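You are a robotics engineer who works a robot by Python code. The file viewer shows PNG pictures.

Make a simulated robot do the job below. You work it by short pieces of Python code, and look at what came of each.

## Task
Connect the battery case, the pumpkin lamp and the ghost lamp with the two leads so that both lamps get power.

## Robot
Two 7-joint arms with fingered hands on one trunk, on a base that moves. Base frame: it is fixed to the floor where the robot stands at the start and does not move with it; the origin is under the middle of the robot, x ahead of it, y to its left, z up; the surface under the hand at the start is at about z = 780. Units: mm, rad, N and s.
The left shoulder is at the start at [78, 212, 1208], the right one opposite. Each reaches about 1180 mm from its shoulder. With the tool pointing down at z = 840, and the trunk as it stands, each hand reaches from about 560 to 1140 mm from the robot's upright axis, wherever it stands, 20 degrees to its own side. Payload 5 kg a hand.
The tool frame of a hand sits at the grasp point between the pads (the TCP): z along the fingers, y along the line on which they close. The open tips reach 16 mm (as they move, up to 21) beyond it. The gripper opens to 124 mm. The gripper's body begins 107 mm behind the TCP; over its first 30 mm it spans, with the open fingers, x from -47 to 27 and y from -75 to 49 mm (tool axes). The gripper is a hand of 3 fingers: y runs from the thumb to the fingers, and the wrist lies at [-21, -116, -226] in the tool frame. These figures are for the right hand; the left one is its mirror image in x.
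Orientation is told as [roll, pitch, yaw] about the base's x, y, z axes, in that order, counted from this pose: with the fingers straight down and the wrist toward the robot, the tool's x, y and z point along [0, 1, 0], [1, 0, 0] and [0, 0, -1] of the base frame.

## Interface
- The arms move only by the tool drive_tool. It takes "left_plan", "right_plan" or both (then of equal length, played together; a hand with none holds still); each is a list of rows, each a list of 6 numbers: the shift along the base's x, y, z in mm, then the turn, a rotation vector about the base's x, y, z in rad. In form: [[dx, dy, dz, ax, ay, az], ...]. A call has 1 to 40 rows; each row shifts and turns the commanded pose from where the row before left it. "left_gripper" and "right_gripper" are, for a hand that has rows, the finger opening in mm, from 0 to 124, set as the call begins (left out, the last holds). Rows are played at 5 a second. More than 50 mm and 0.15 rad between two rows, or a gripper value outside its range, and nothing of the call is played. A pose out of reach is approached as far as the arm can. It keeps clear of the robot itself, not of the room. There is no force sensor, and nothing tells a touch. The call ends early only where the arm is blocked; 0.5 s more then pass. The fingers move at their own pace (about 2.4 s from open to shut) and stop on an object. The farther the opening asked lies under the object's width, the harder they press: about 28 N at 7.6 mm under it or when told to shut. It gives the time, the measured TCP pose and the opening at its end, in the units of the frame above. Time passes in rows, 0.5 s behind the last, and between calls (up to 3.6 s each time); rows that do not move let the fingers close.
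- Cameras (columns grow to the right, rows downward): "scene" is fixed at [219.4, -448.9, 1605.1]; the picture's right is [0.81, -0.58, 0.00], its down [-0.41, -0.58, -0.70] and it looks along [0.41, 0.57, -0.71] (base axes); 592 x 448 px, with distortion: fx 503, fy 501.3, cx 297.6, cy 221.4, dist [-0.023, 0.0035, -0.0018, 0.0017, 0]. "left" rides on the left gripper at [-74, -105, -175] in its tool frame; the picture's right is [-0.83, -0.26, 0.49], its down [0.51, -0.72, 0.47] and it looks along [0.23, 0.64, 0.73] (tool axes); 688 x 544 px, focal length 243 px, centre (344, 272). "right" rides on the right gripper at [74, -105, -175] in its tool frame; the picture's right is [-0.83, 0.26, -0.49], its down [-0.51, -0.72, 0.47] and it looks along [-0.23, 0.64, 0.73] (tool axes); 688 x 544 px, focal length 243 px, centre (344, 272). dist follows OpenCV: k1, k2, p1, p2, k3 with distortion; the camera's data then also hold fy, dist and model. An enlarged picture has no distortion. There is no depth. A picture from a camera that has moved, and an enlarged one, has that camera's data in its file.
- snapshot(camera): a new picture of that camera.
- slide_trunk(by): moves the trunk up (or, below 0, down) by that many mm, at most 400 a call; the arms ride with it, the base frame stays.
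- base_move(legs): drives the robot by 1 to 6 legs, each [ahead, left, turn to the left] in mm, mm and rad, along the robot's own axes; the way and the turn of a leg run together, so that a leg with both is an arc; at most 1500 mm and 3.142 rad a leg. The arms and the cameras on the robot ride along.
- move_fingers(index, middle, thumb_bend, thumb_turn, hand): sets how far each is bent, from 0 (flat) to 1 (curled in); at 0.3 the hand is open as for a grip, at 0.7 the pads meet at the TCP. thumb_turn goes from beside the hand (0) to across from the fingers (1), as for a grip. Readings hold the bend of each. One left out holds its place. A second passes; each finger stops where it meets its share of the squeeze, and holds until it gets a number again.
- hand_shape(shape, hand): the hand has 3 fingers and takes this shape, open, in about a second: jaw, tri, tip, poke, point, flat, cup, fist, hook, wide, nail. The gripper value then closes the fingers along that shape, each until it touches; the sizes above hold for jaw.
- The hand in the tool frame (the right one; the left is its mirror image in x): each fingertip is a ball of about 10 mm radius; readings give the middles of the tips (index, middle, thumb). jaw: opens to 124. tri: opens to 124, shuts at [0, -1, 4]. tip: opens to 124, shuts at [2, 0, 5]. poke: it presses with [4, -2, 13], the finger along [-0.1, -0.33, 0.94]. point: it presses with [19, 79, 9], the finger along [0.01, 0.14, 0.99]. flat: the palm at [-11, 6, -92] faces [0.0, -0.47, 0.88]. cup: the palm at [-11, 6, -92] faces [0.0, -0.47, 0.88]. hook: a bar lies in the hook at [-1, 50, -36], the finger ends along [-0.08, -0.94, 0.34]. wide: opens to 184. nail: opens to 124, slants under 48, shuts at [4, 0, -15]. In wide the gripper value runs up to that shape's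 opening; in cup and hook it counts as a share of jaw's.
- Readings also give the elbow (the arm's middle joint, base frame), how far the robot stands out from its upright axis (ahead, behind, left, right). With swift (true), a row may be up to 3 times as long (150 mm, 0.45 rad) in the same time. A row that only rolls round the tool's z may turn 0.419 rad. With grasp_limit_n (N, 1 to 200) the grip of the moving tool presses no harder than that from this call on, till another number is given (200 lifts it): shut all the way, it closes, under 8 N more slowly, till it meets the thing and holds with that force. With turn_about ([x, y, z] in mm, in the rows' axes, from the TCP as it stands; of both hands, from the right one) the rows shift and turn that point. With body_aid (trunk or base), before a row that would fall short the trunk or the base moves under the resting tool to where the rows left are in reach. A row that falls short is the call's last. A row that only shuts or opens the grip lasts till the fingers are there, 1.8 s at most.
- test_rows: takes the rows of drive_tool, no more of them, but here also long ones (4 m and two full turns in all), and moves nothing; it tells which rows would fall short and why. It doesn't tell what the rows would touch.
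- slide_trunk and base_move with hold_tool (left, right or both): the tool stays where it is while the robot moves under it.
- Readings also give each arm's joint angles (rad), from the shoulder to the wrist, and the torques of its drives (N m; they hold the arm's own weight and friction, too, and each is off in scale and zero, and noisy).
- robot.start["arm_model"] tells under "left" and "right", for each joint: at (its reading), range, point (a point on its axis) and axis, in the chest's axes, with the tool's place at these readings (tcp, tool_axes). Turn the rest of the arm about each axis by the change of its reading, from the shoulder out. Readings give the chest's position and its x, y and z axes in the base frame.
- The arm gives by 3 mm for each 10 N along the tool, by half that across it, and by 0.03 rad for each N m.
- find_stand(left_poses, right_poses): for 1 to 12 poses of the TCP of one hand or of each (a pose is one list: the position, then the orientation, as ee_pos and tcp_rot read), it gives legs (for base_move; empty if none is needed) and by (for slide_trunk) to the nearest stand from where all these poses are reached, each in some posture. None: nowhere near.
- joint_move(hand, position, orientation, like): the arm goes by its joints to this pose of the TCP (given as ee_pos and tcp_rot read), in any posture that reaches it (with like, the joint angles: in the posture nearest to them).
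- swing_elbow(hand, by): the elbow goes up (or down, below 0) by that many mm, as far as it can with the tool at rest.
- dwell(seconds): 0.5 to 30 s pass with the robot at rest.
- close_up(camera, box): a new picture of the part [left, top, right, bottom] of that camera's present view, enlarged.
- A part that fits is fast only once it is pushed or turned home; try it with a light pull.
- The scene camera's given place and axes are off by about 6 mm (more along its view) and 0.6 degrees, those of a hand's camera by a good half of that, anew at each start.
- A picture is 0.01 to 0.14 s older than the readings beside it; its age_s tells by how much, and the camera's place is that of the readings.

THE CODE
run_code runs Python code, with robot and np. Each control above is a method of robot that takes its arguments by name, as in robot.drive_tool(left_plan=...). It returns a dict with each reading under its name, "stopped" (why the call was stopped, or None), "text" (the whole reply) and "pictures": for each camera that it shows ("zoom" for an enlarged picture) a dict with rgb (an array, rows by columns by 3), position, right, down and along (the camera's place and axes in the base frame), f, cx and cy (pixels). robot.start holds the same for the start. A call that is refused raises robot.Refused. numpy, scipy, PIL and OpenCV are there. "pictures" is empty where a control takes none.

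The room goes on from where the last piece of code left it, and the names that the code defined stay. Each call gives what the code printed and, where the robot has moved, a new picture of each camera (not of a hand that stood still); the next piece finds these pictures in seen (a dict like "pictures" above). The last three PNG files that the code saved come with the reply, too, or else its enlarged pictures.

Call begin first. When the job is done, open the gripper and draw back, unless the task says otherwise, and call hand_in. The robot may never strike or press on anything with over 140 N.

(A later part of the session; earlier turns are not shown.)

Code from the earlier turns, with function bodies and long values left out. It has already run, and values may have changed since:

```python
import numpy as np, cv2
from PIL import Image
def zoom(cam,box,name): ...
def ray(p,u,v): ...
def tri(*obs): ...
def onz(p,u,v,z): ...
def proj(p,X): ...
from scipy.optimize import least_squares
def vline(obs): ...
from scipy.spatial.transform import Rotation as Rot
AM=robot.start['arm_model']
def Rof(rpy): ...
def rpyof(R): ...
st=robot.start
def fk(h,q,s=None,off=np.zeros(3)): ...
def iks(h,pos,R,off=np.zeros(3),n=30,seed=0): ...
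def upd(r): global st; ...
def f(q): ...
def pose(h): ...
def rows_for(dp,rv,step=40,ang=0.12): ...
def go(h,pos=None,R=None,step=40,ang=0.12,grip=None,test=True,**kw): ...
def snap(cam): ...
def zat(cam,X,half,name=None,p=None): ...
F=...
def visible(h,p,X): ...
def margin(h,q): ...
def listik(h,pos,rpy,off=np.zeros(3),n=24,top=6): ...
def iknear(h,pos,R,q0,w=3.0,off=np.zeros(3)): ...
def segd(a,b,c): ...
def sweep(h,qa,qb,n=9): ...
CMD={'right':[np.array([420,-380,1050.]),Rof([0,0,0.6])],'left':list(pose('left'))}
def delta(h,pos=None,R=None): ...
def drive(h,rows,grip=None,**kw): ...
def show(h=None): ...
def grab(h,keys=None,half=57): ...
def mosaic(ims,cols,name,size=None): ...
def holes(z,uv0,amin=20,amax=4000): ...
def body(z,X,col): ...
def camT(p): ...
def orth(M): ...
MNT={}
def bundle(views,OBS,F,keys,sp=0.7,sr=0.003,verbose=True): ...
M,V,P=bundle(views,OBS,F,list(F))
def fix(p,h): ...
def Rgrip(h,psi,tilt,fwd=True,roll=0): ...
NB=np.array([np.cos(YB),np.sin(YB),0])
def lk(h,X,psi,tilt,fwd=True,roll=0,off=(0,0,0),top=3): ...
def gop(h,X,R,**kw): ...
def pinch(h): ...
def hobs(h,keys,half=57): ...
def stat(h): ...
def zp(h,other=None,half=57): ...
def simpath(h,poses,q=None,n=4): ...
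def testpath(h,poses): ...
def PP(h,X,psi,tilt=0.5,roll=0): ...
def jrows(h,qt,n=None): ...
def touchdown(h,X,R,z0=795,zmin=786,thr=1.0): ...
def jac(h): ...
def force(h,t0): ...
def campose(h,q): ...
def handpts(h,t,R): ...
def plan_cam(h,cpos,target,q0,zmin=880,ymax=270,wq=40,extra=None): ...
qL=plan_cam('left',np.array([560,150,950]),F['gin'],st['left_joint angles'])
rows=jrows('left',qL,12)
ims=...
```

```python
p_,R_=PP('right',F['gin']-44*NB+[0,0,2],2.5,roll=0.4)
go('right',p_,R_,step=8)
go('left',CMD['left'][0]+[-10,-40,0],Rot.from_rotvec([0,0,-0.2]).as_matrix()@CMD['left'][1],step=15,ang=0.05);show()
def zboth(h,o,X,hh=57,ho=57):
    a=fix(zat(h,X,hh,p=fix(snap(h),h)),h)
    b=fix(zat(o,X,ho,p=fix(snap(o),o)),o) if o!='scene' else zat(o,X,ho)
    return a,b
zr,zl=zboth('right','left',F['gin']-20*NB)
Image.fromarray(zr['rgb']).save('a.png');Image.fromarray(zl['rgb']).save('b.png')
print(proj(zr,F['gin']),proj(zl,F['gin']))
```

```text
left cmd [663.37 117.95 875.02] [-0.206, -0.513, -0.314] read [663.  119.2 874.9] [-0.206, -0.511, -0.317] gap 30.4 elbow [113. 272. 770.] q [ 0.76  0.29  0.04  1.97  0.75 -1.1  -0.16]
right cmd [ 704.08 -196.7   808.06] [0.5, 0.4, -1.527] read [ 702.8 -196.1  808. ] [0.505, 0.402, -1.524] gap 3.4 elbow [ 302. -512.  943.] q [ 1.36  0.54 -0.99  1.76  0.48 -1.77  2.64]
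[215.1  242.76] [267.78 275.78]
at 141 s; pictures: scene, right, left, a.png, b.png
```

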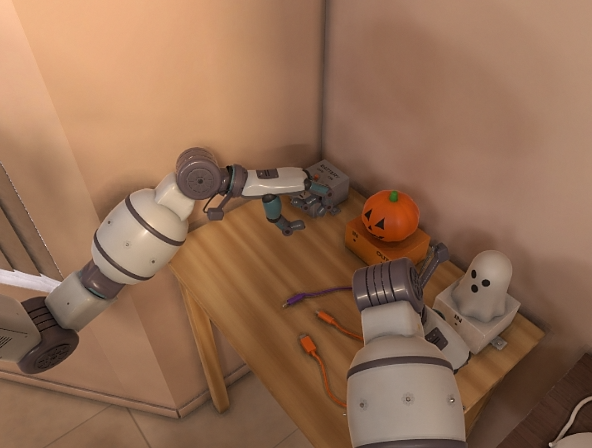

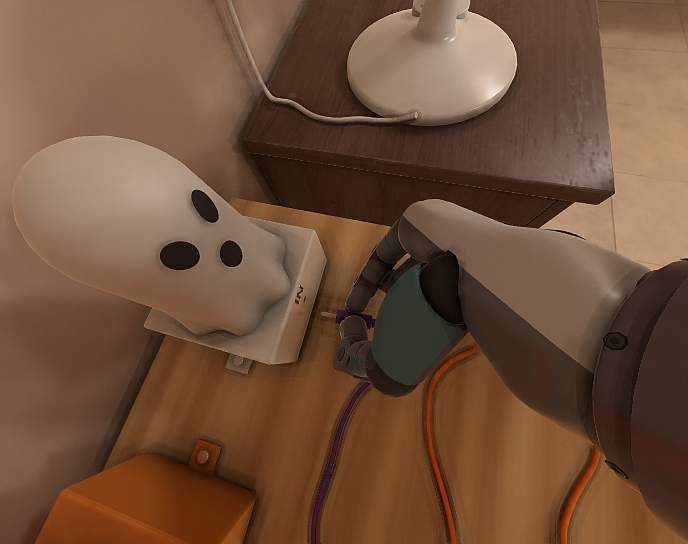

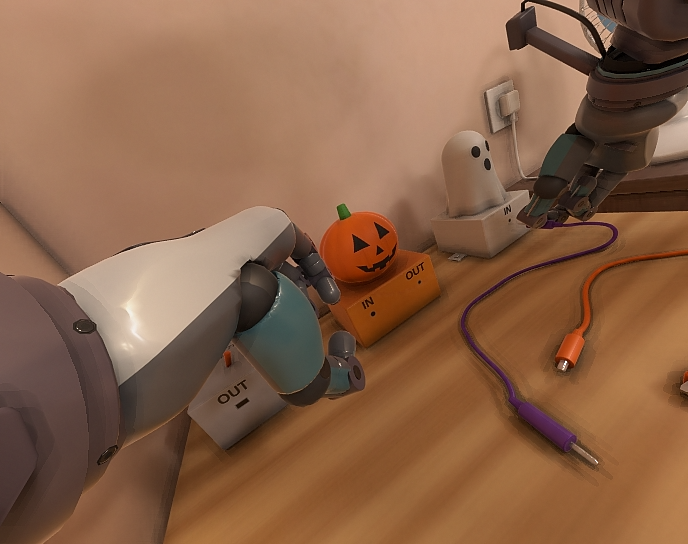

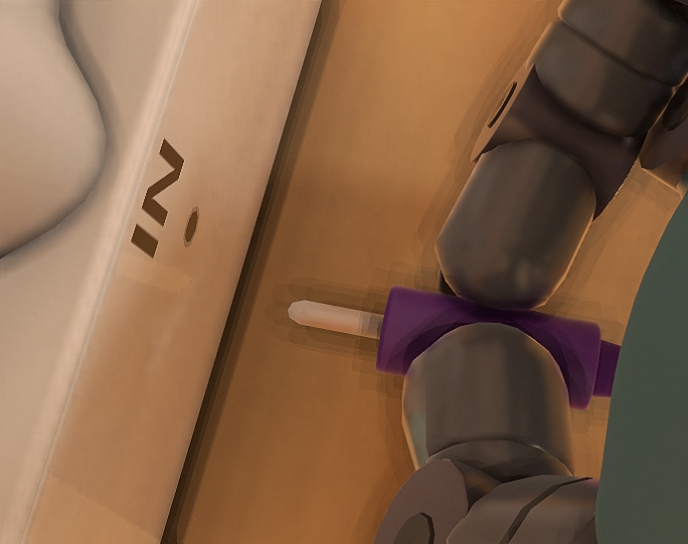

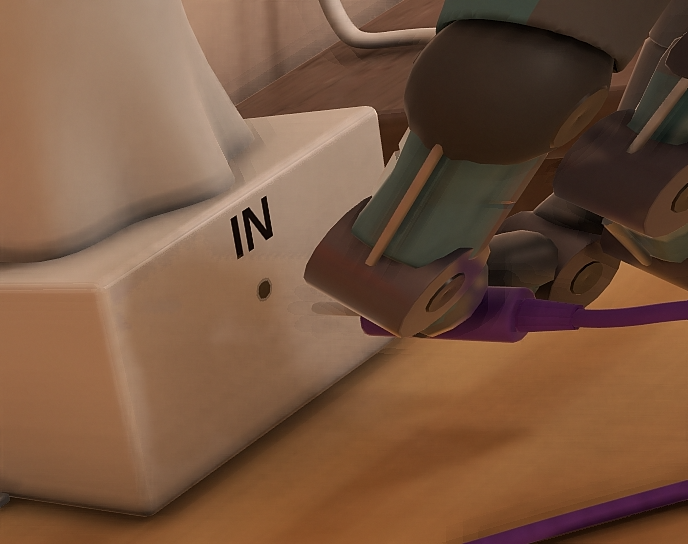

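```python
def anchor(z,X,uv):
    o,d=ray(z,*uv);w=np.array(X)-o;w/=np.linalg.norm(w);rv=np.cross(d,w);Rm=Rot.from_rotvec(rv).as_matrix()
    q=dict(z);q.update(right=Rm@z['right'],down=Rm@z['down'],along=Rm@z['along']);return q
BF=np.array([NB,[-NB[1],NB[0],0],[0,0,1]])
def rel(X,k):return BF@(np.array(X)-F[k])
def big(z,c,r=110,s=3,marks=()):
    x0,y0=int(c[0]-r),int(c[1]-r*0.6);im=cv2.copyMakeBorder(z['rgb'],300,300,300,300,0)[y0+300:y0+300+int(1.2*r),x0+300:x0+300+2*r]
    im=(255*(im/255.)**0.7).astype(np.uint8)
    im=cv2.resize(im,None,fx=s,fy=s,interpolation=cv2.INTER_CUBIC)
    for x in range((x0//20+1)*20,x0+2*r,20):
        X=int((x-x0+.5)*s);cv2.line(im,(X,0),(X,6),(255,255,0));cv2.putText(im,str(x),(X-12,18),0,.35,(255,255,0))
    for y in range((y0//20+1)*20,y0+int(1.2*r),20):
        Y=int((y-y0+.5)*s);cv2.line(im,(0,Y),(6,Y),(255,255,0));cv2.putText(im,str(y),(8,Y+4),0,.35,(255,255,0))
    for m in marks:
        m=np.atleast_2d(m);pts=((m-[x0,y0]+.5)*s-.5)
        if len(m)==1:cv2.drawMarker(im,tuple(int(round(a)) for a in pts[0]),(0,255,0),0,9)
        else:cv2.polylines(im,[np.round(pts*16).astype(np.int32)],False,(0,255,0),1,cv2.LINE_AA,4)
    return im
hr=holes(zr,(191,227))[0][1:3];hl=holes(zl,(264,290))[0][1:3];print(hr,hl,tri((zr,*hr),(zl,*hl)))
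ar,al=anchor(zr,F['gin'],hr),anchor(zl,F['gin'],hl)
T,e=tri((ar,288,310),(al,312,308));print(rel(T,'gin'),e)
B,e=tri((ar,592,366),(al,524,314));print(rel(B,'gin'),e,np.linalg.norm(T-B),BF@(T-B)/np.linalg.norm(T-B))
def plugmarks(z,T,d,spec):
    d=d/np.linalg.norm(d);v=T-z['position'];n=np.cross(d,v);n/=np.linalg.norm(n);m=np.cross(d,n);out=[]
    for s in (1,-1): out.append(np.array([proj(z,T-a*d+s*r*n) for a,r in spec]))
    for a,r in spec[3:5]:
        out.append(np.array([proj(z,T-a*d+r*(np.cos(t)*n+np.sin(t)*m)) for t in np.linspace(0,2*np.pi,25)]))
    return out
SP=[(0,0.8),(1.5,1.75),(14,1.75),(14,6.2),(44,6.2),(44,3.6),(54,2.6)]
mosaic([big(ar,(400,320),230,2,plugmarks(ar,T,T-B,SP)),big(al,(420,310),180,3,plugmarks(al,T,T-B,SP))],1,'a.png')
```

```text
(np.float64(191.06735751295338), np.float64(226.09326424870466)) (np.float64(263.8930817610063), np.float64(289.2201257861635)) (array([ 749.55, -203.38,  814.74]), [0.98, 0.98])
[-16.77   8.01  -1.37] [0.03, 0.03]
[-60.06   4.92  -4.08] [0.03, 0.03] 43.47897607142569 [1.   0.07 0.06]
at 141 s; pictures: a.png
```

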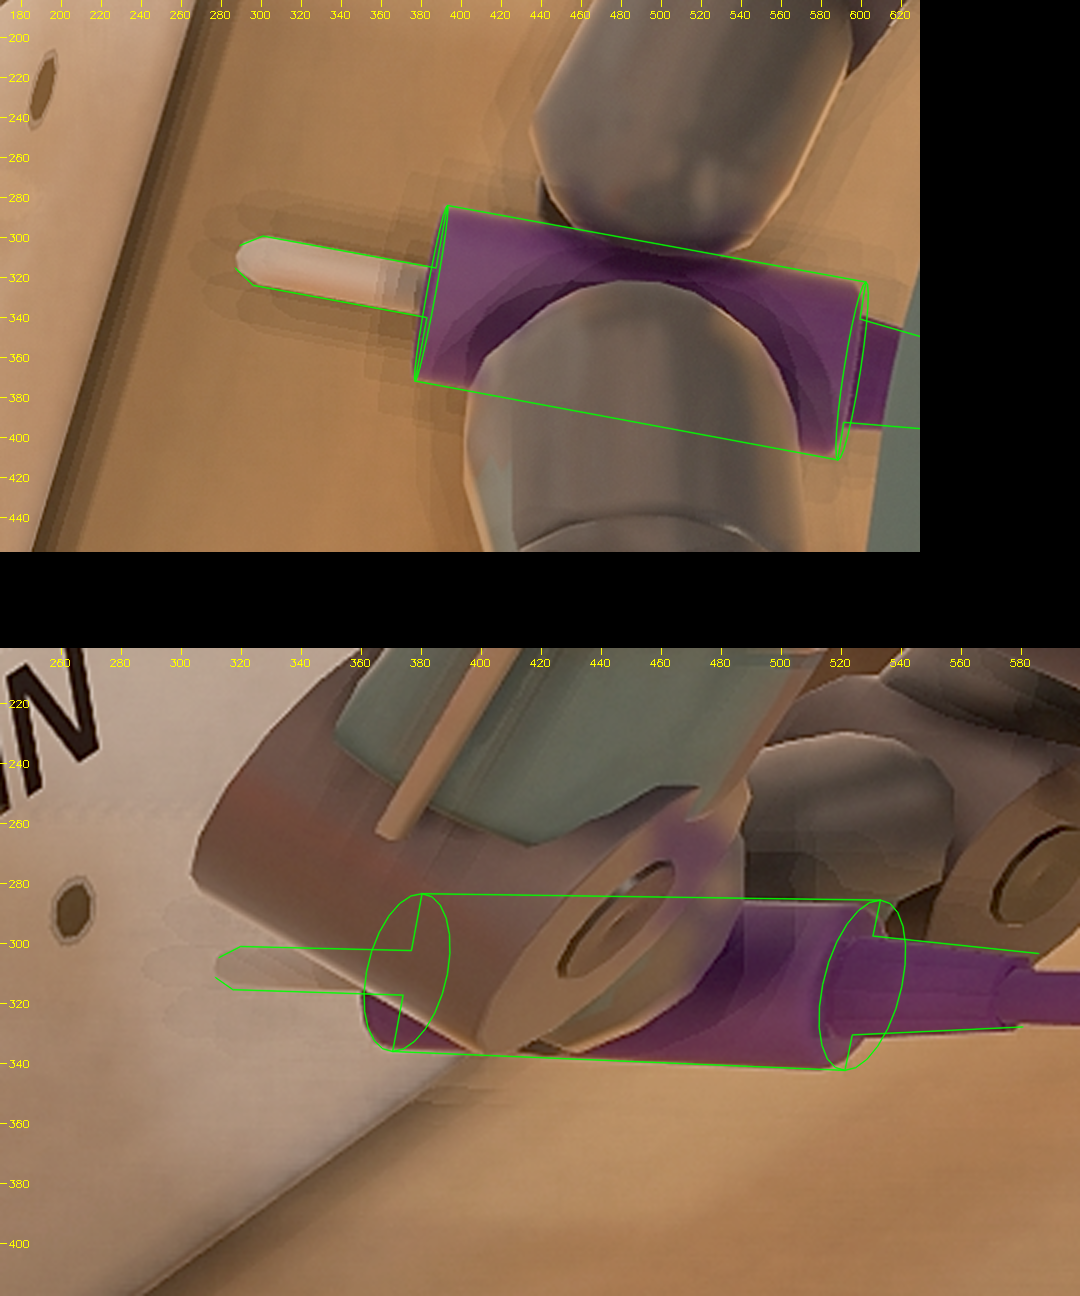

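```python
def align(h,T,d,Tw,dw=None,step=4,ang=0.03):
    t,R=CMD[h];d=d/np.linalg.norm(d);dw=NB if dw is None else dw
    rv=np.cross(d,dw);Rm=Rot.from_rotvec(rv).as_matrix()
    return go(h,np.array(Tw)+Rm@(t-T),Rm@R,step=step,ang=ang)
def at(k,v):return F[k]+BF.T@np.array(v,float)
def look(h,o,k,T=None,d=None,spec=None,name='a.png',ho=57):
    global ar,al
    zr,zl=zboth(h,o,F[k]-20*NB,ho=ho);out=[]
    for z in (zr,zl):
        c=holes(z,proj(z,F[k]));print('hole',np.round(c[0],1) if c else None,'pred',proj(z,F[k]))
        out.append(anchor(z,F[k],c[0][1:3]) if c and c[0][0]<45 else z)
    ar,al=out
    if T is not None:overlay(k,T,d,spec,name)
    return ar,al
def overlay(k,T,d,spec,name='a.png'):
    ims=[]
    for z in (ar,al):
        c=proj(z,F[k]-22*NB);s=z['f']/((F[k]-z['position'])@z['along']);r=int(min(260,s*42));print('tip px',proj(z,T),'back px',proj(z,T-spec[4][0]*d))
        ims.append(big(z,c,r,max(2,int(1300/2/r)),plugmarks(z,T,d,spec)+[proj(z,F[k])]))
    mosaic(ims,1,name)
align('right',T,T-B,at('gin',[-5,0,0]));show('right')
T=at('gin',[-5,0,0]);look('right','left','gin',T,NB,SP);
```

```text
right cmd [ 715.42 -202.52  810.92] [0.433, 0.397, -1.625] read [ 714.4 -202.3  811.8] [0.438, 0.397, -1.62] gap 3.0 elbow [ 318. -494.  946.] q [ 1.39  0.5  -0.96  1.68  0.52 -1.83  2.65]
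hole [154.8 113.3 128.1  29. ] pred [211.38 247.82]
hole [  9.2 264.9 284.5 155. ] pred [267.78 275.78]
tip px [245.82 254.18] back px [554.09 311.15]
tip px [284.56 284.33] back px [480.34 282.72]
at 143 s; pictures: scene, right, a.png
```

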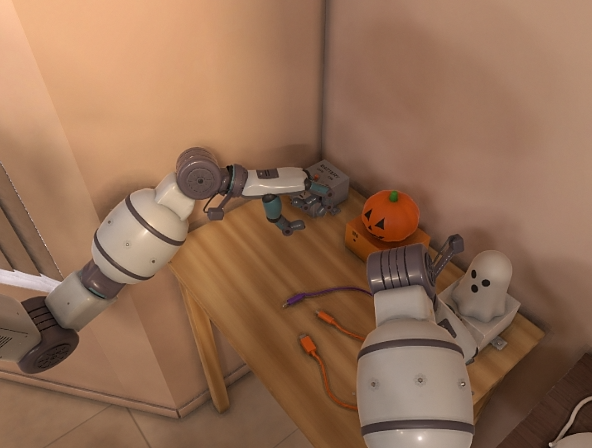

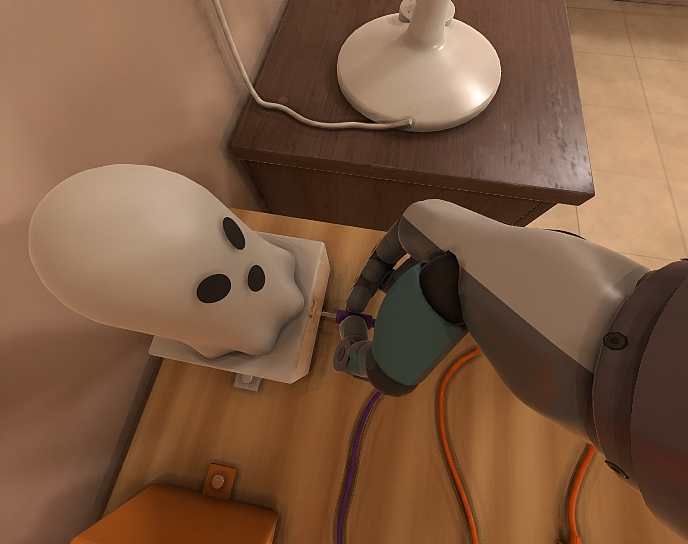

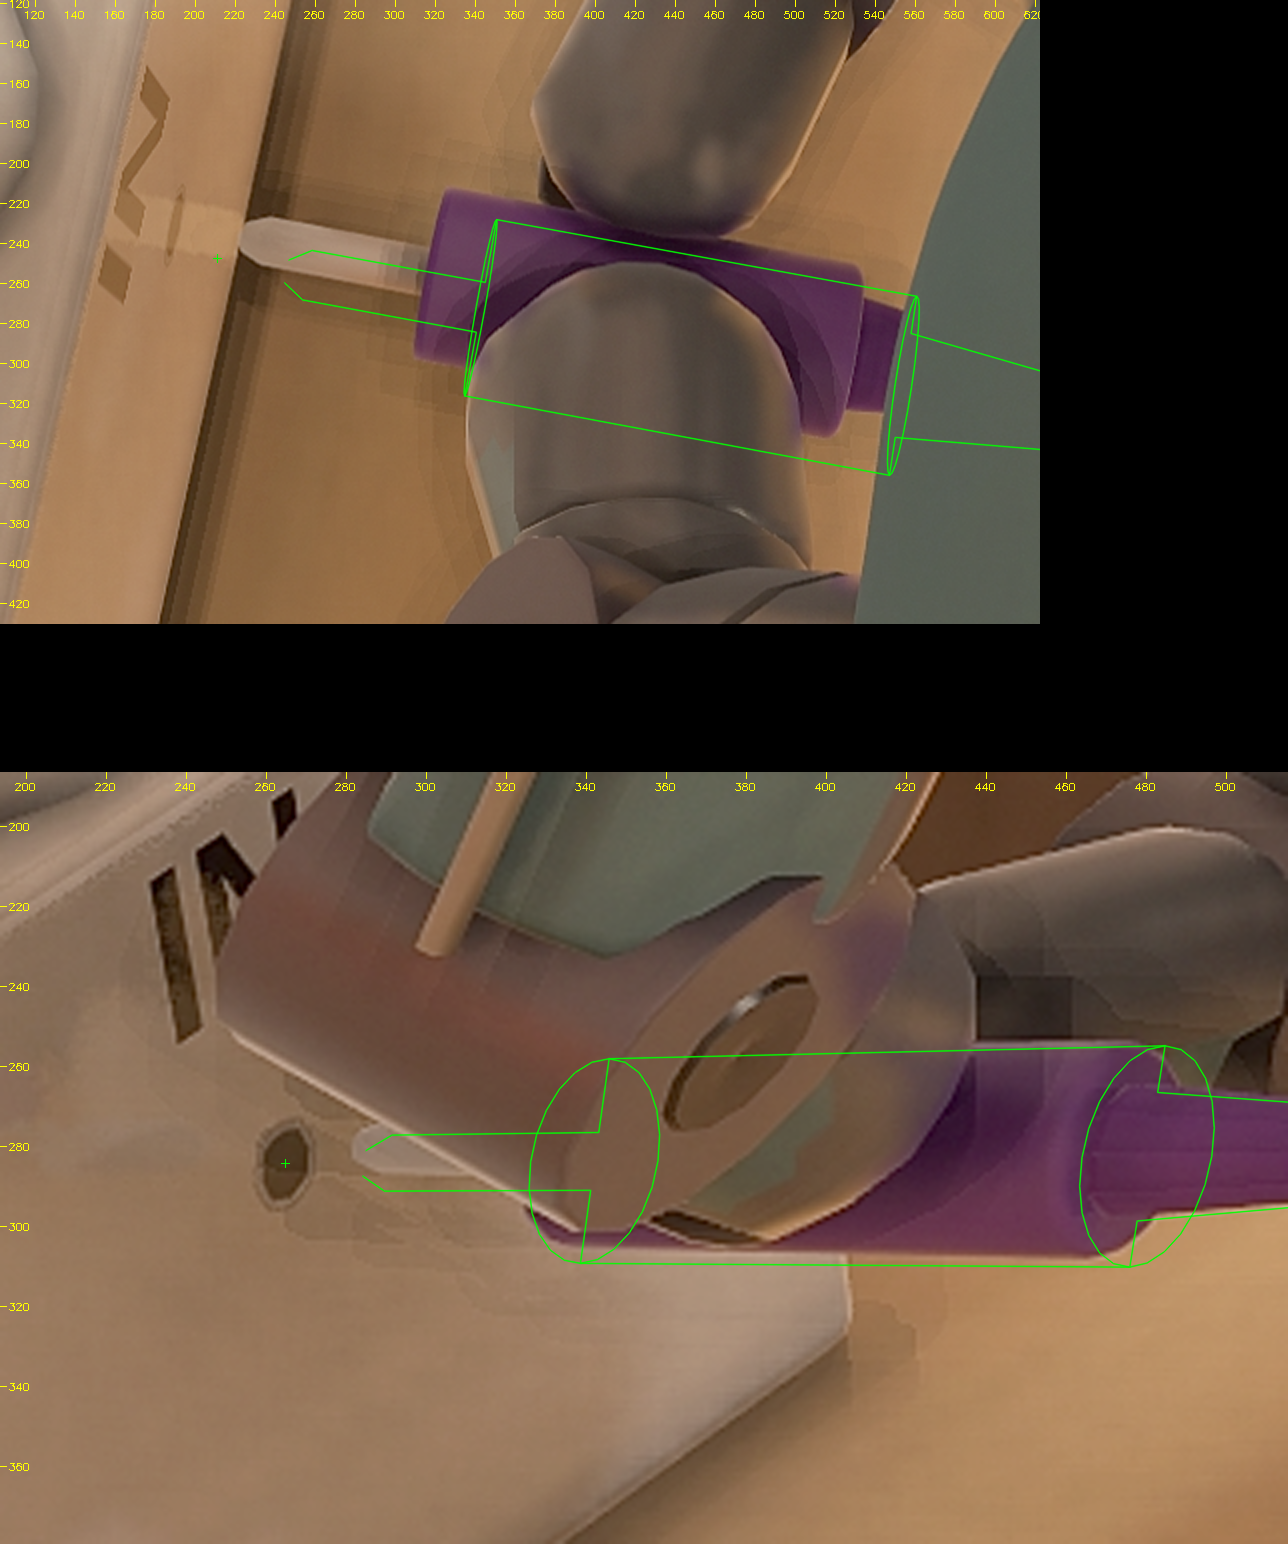

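```python
ar=anchor(ar,F['gin'],(190.5,231.5))
T,e=tri((ar,222,237.7),(al,281.5,280.5));print(rel(T,'gin'),e)
B,e=tri((ar,528,294),(al,478.5,280.5));print(rel(B,'gin'),e,np.linalg.norm(T-B),BF@(T-B)/np.linalg.norm(T-B))
SP=[(0,0.8),(1.5,1.75),(14,1.75),(14,6.0),(44,6.0),(44,3.6),(54,2.6)]
D=(T-B)/np.linalg.norm(T-B);overlay('gin',T,D,SP)
```

```text
[-4.66  0.23  1.2 ] [0.08, 0.08]
[-48.49  -0.04   0.48] [0.15, 0.15] 43.83456948120812 [1.   0.01 0.02]
tip px [221.46 237.94] back px [530.16 293.77]
tip px [281.89 280.43] back px [478.49 280.75]
at 143 s; pictures: a.png
```

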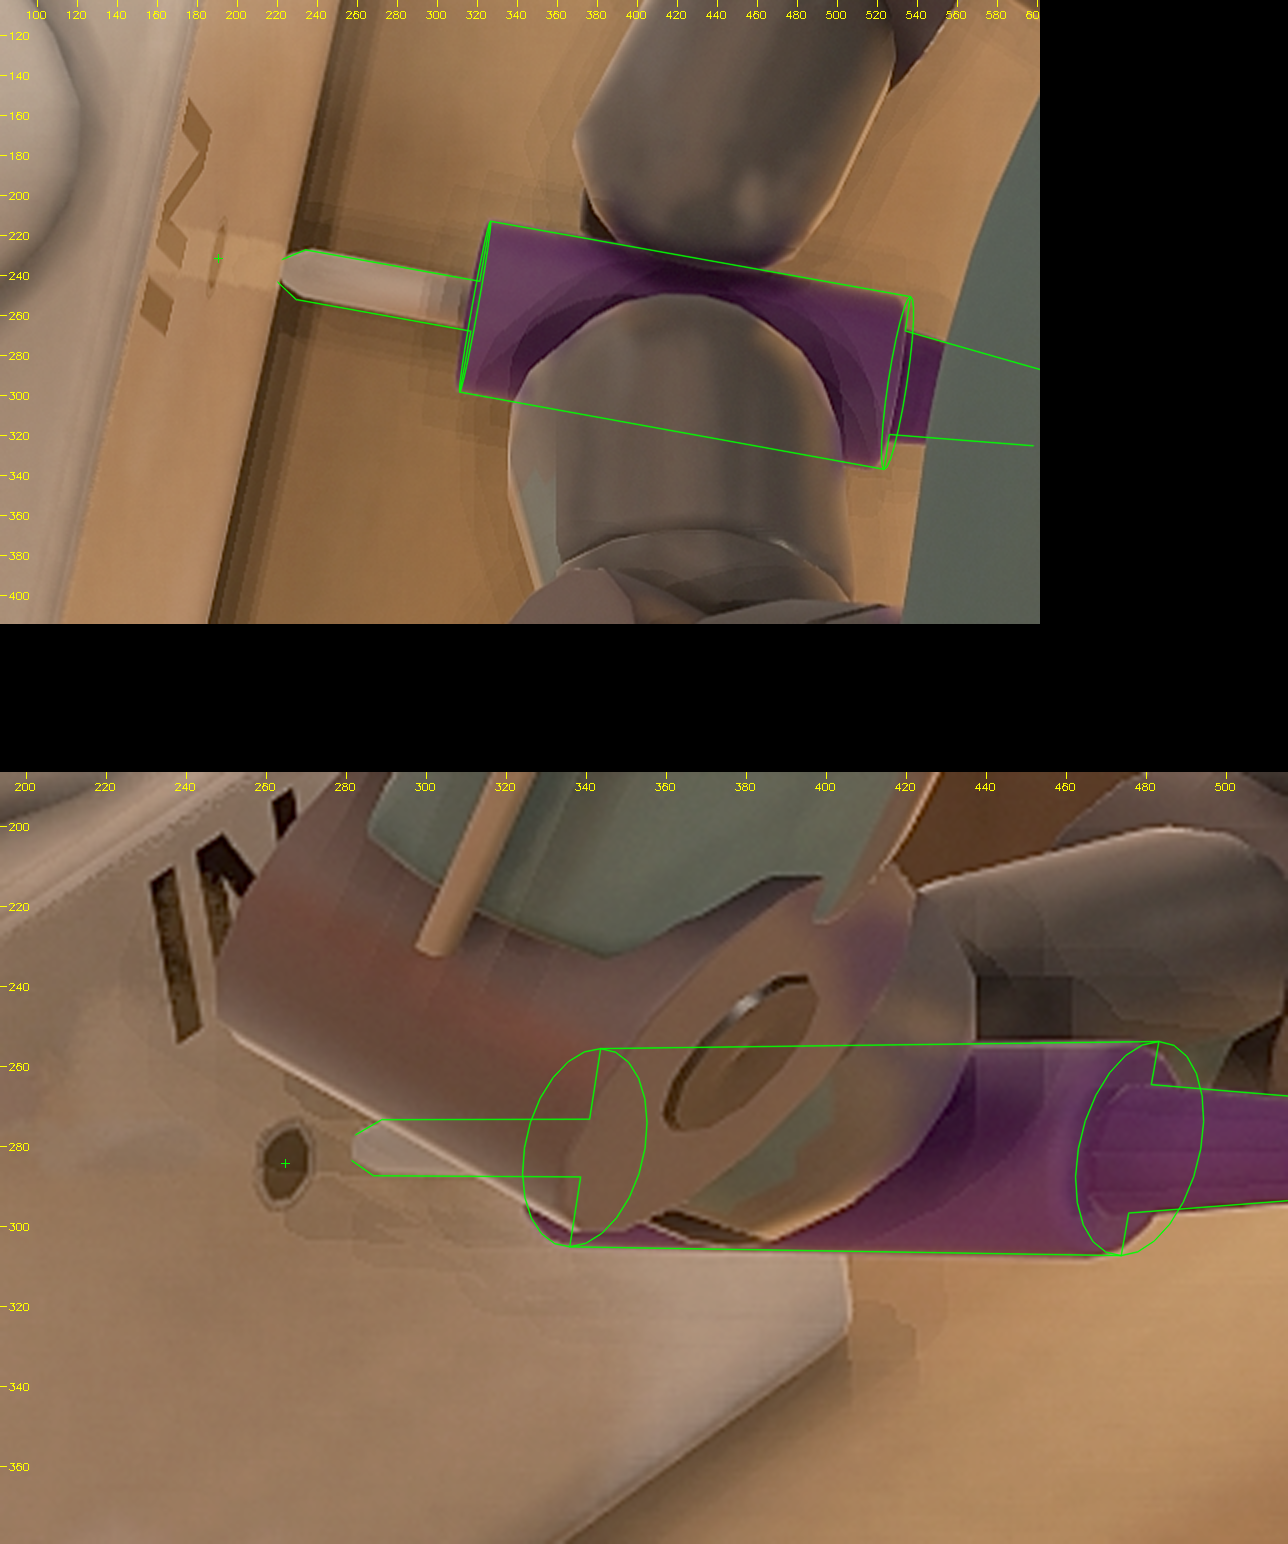

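```python
def mv(h,v,step=1.5):return go(h,CMD[h][0]+BF.T@np.array(v,float),step=step,test=False)
drive('right',[[0]*6]*4,0,grasp_limit_n=22)
mv('right',[3.0,-0.2,-1.2]);stat('right')
def look(h,o,k,T=None,d=None,spec=None,name='a.png',ho=57,auto=(True,True)):
    global ar,al,rawr,rawl
    rawr,rawl=zboth(h,o,F[k]-20*NB,ho=ho);out=[]
    for j,z in enumerate((rawr,rawl)):
        c=holes(z,proj(z,F[k])+OFFS[j]) if auto[j] else []
        if c and c[0][0]<12: OFFS[j]=np.array(c[0][1:3])-proj(z,F[k]);print('hole auto',np.round(c[0],1))
        uv=proj(z,F[k])+OFFS[j];print('hole',uv);out.append(anchor(z,F[k],uv))
    ar,al=out
    if T is not None:overlay(k,T,d,spec,name)
OFFS=[np.array([190.5-211.4,231.5-247.8]),np.array([264.9-267.8,284.5-275.8])]
T=at('gin',[-1.7,0,0]);look('right','left','gin',T,D,SP,auto=(False,True))
```

```text
pinch [ 715.45 -208.35  823.82] fk-cmd [-1.54 -0.95 -0.95] rd-cmd [-0.32  0.29  1.68] tau [37.47  2.72 11.15  8.41 -1.32 -0.25  0.12] tips [7.6, 9.4, -13.7] [3.7, -15.9, -17.0] gap 2.6
hole [185.88 235.58]
hole auto [  0.8 264.3 285.  121. ]
hole [264.31 285.03]
tip px [197.67 237.77] back px [506.37 293.57]
tip px [270.93 284.98] back px [464.4 285.8]
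at 145 s; pictures: scene, right, a.png
```

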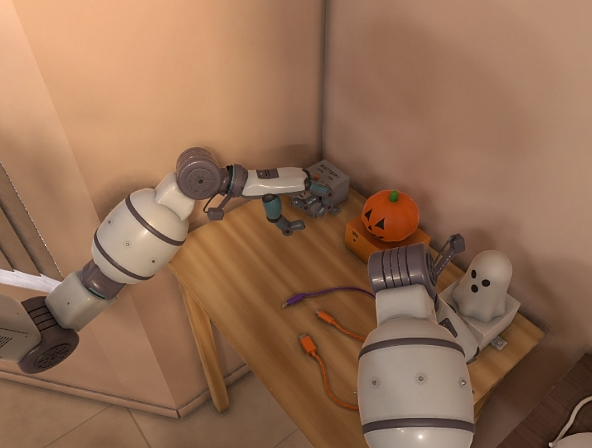

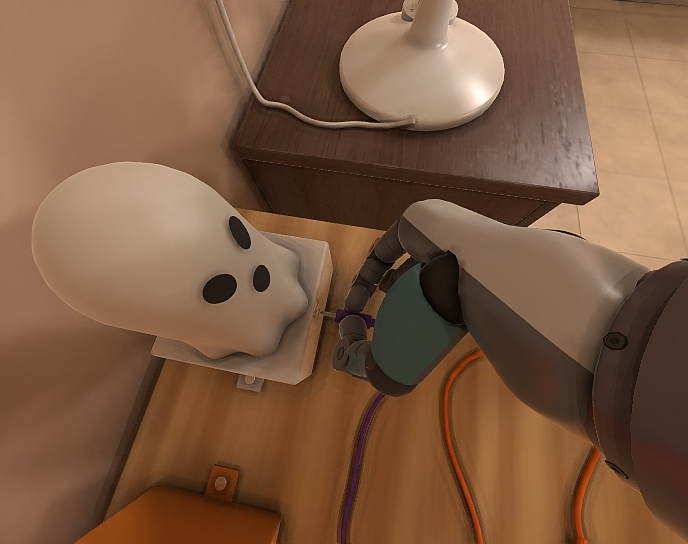

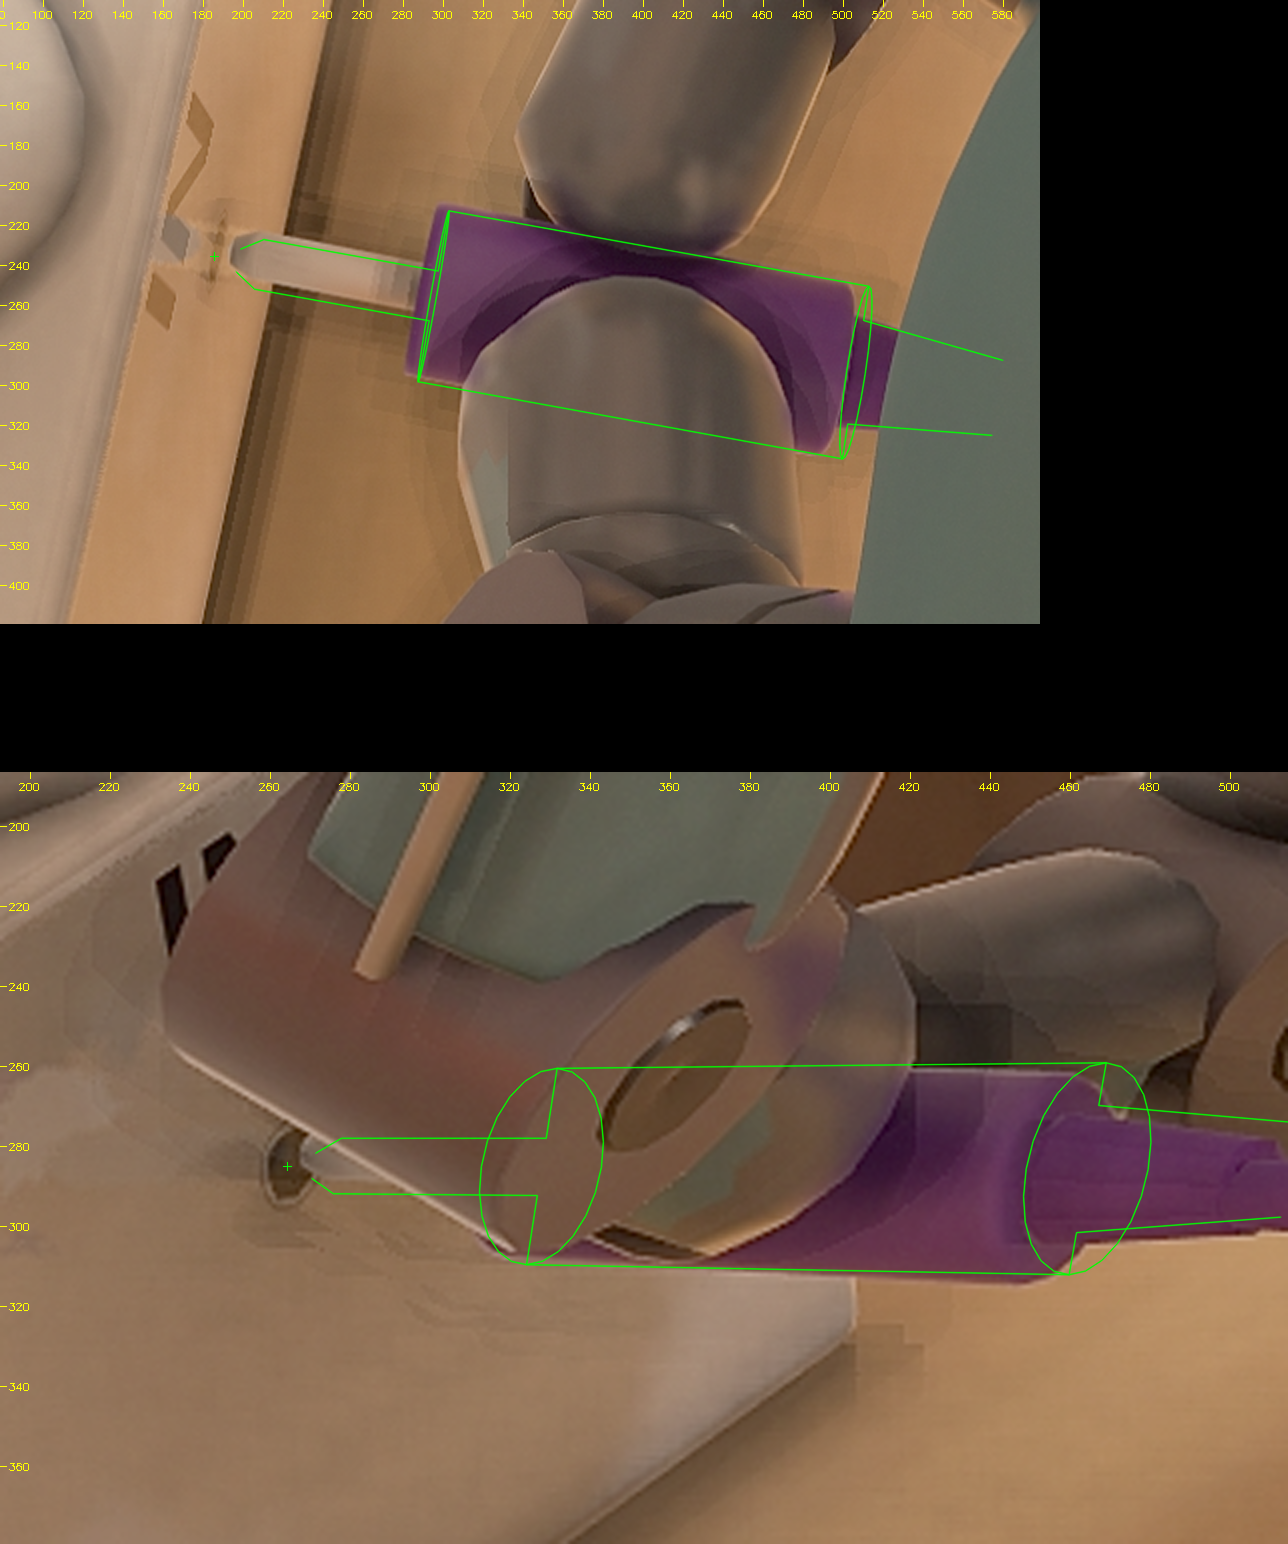

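```python
ar=anchor(ar,F['gin'],(187.5,231.5));al=anchor(al,F['gin'],(264.5,285.5))
T,e=tri((ar,194,233.5),(al,267.5,283));print(rel(T,'gin'),e)
B,e=tri((ar,499.5,291),(al,461,288));D=(T-B)/np.linalg.norm(T-B);print(rel(B,'gin'),e,np.linalg.norm(T-B),BF@D)
align('right',T,D,at('gin',[-1.2,0,0]),ang=0.015)
tau0=np.array(st['right_joint torques'])
for i in range(4):
    mv('right',[1.3,0,0]);print(i,BF@force('right',tau0))
look('right','left','gin',at('gin',[4,0,0]),NB,SP,auto=(False,False))
```

```text
[-1.05  0.21  0.79] [0.01, 0.01]
[-44.8   -0.03  -1.12] [0.22, 0.22] 43.79357700267969 [1.   0.01 0.04]
0 [-0.6  -0.04  0.45]
1 [-1.22  0.27  0.56]
2 [-1.61  0.73  0.53]
3 [-2.82  0.7   0.72]
hole [184.08 230.68]
hole [264.31 285.03]
tip px [156.09 225.51] back px [464.75 282.5 ]
tip px [248.93 285.16] back px [435.9  283.65]
at 148 s; pictures: scene, right, a.png
```

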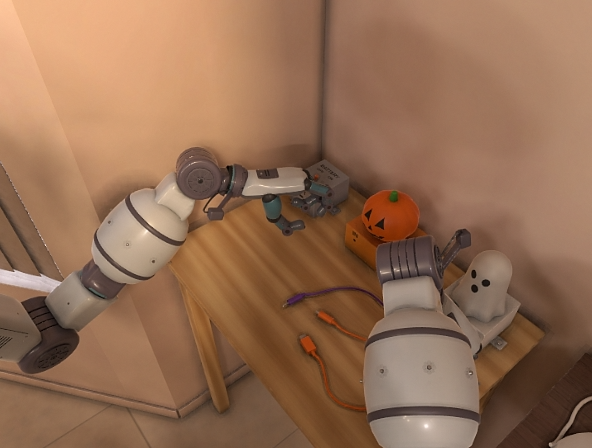

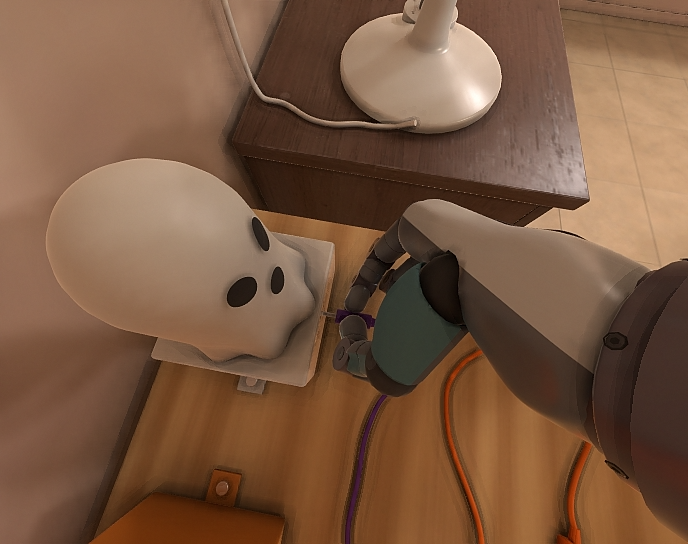

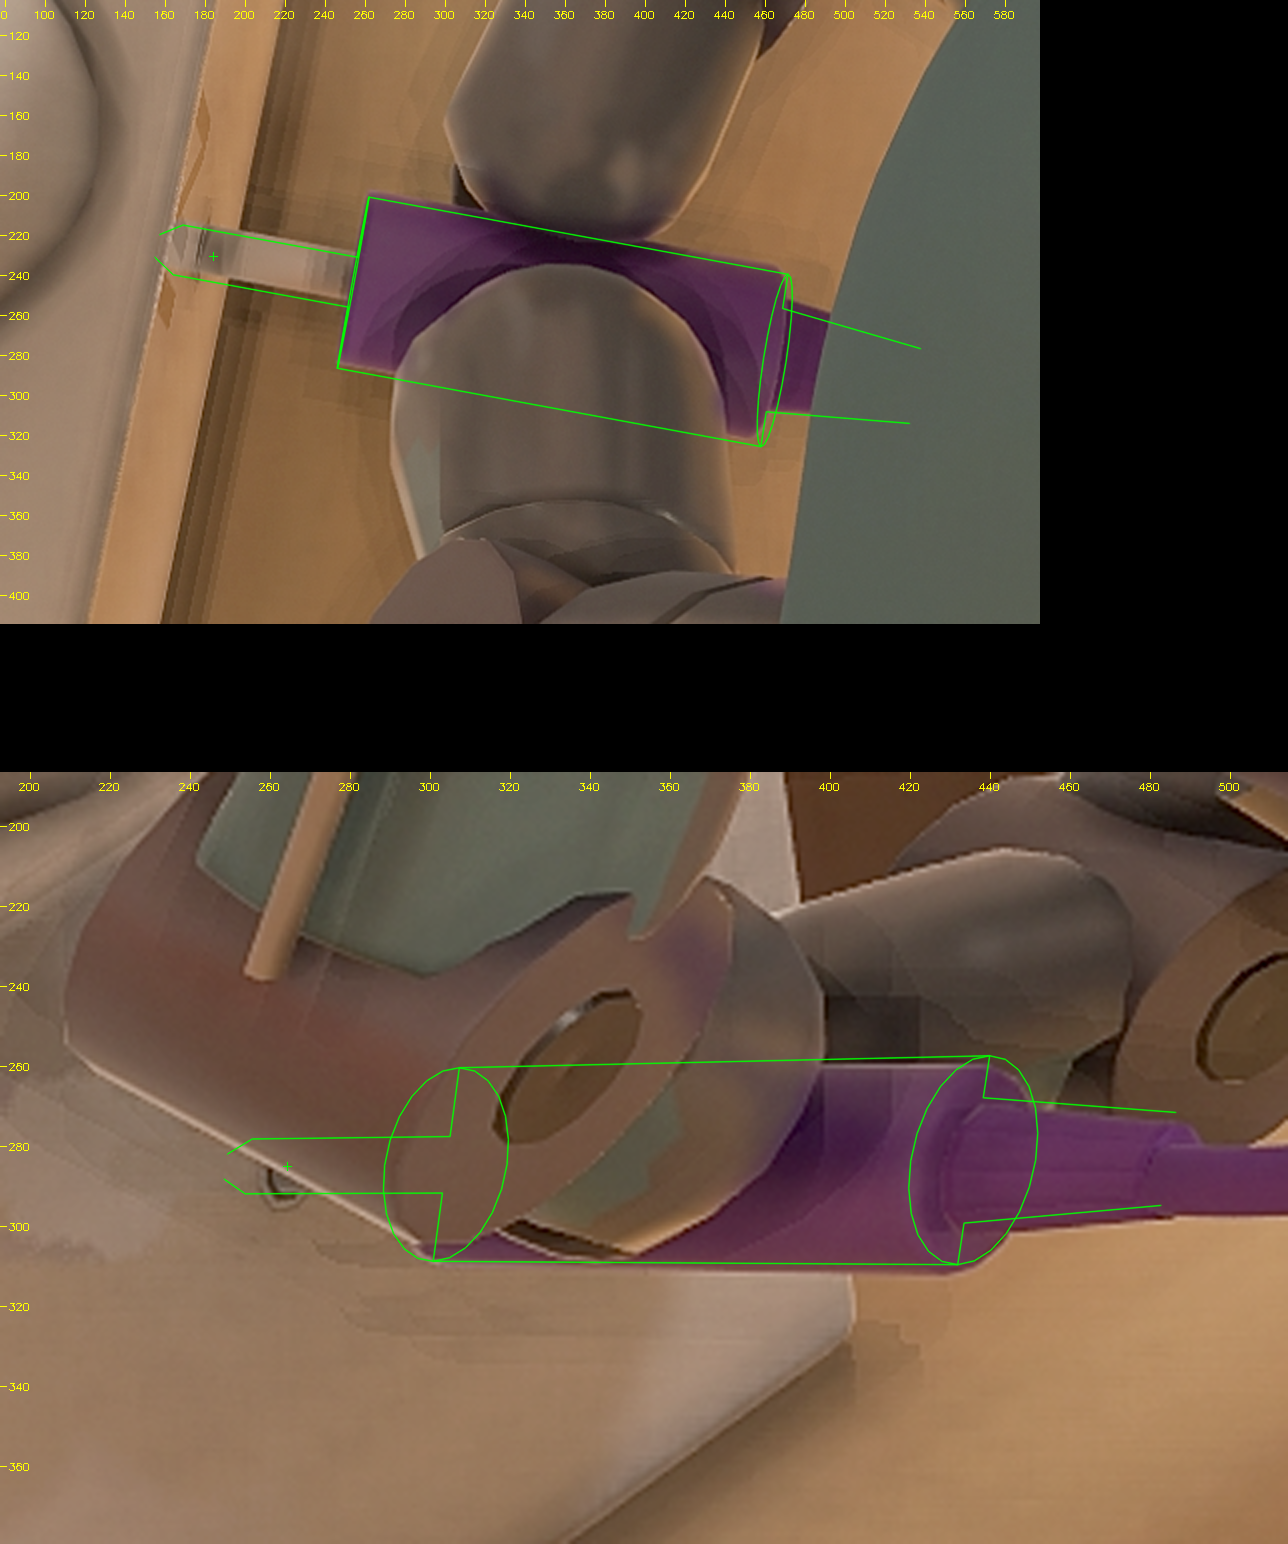

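```python
def push(h,n,step,lim,box=None):
    ims=[]
    for i in range(n):
        r=mv(h,[step,0,0]);f=BF@force(h,tau0);print(i,pinch(h),f,st[h+'_fingertips'][0],st[h+'_fingertips'][2])
        ims.append(zp(h)['rgb'][130:420,40:500])
        if np.linalg.norm(f)>lim or r['stopped']:break
    mosaic(ims,3,'b.png')
push('right',6,1.5,14)
look('right','left','gin',at('gin',[12,0,0]),NB,SP,auto=(False,False))
```

```text
0 [ 722.12 -208.11  824.27] [-2.41  1.58  1.83] [7.6, 9.4, -13.7] [3.8, -14.8, -17.1]
1 [ 723.62 -208.04  824.27] [-2.97  1.43  0.71] [8.0, 9.4, -13.0] [4.8, -15.3, -15.8]
2 [ 725.12 -207.98  824.27] [-2.09 -0.28  3.35] [5.7, 9.6, -13.3] [2.8, -15.4, -16.4]
3 [ 726.62 -207.91  824.27] [-6.95  1.4   2.67] [5.7, 9.6, -13.3] [4.9, -16.4, -15.8]
4 [ 728.12 -207.85  824.27] [-10.82   0.59   1.32] [5.7, 9.6, -13.3] [4.9, -16.4, -15.8]
5 [ 729.61 -207.78  824.27] [-11.17   0.42   2.57] [5.7, 9.6, -13.3] [2.3, -14.6, -17.5]
hole [186.78 230.21]
hole [264.31 285.03]
tip px [102.75 214.73] back px [411.46 271.61]
tip px [219.04 285.4 ] back px [398.74 283.95]
at 153 s; pictures: scene, right, b.png, a.png
```

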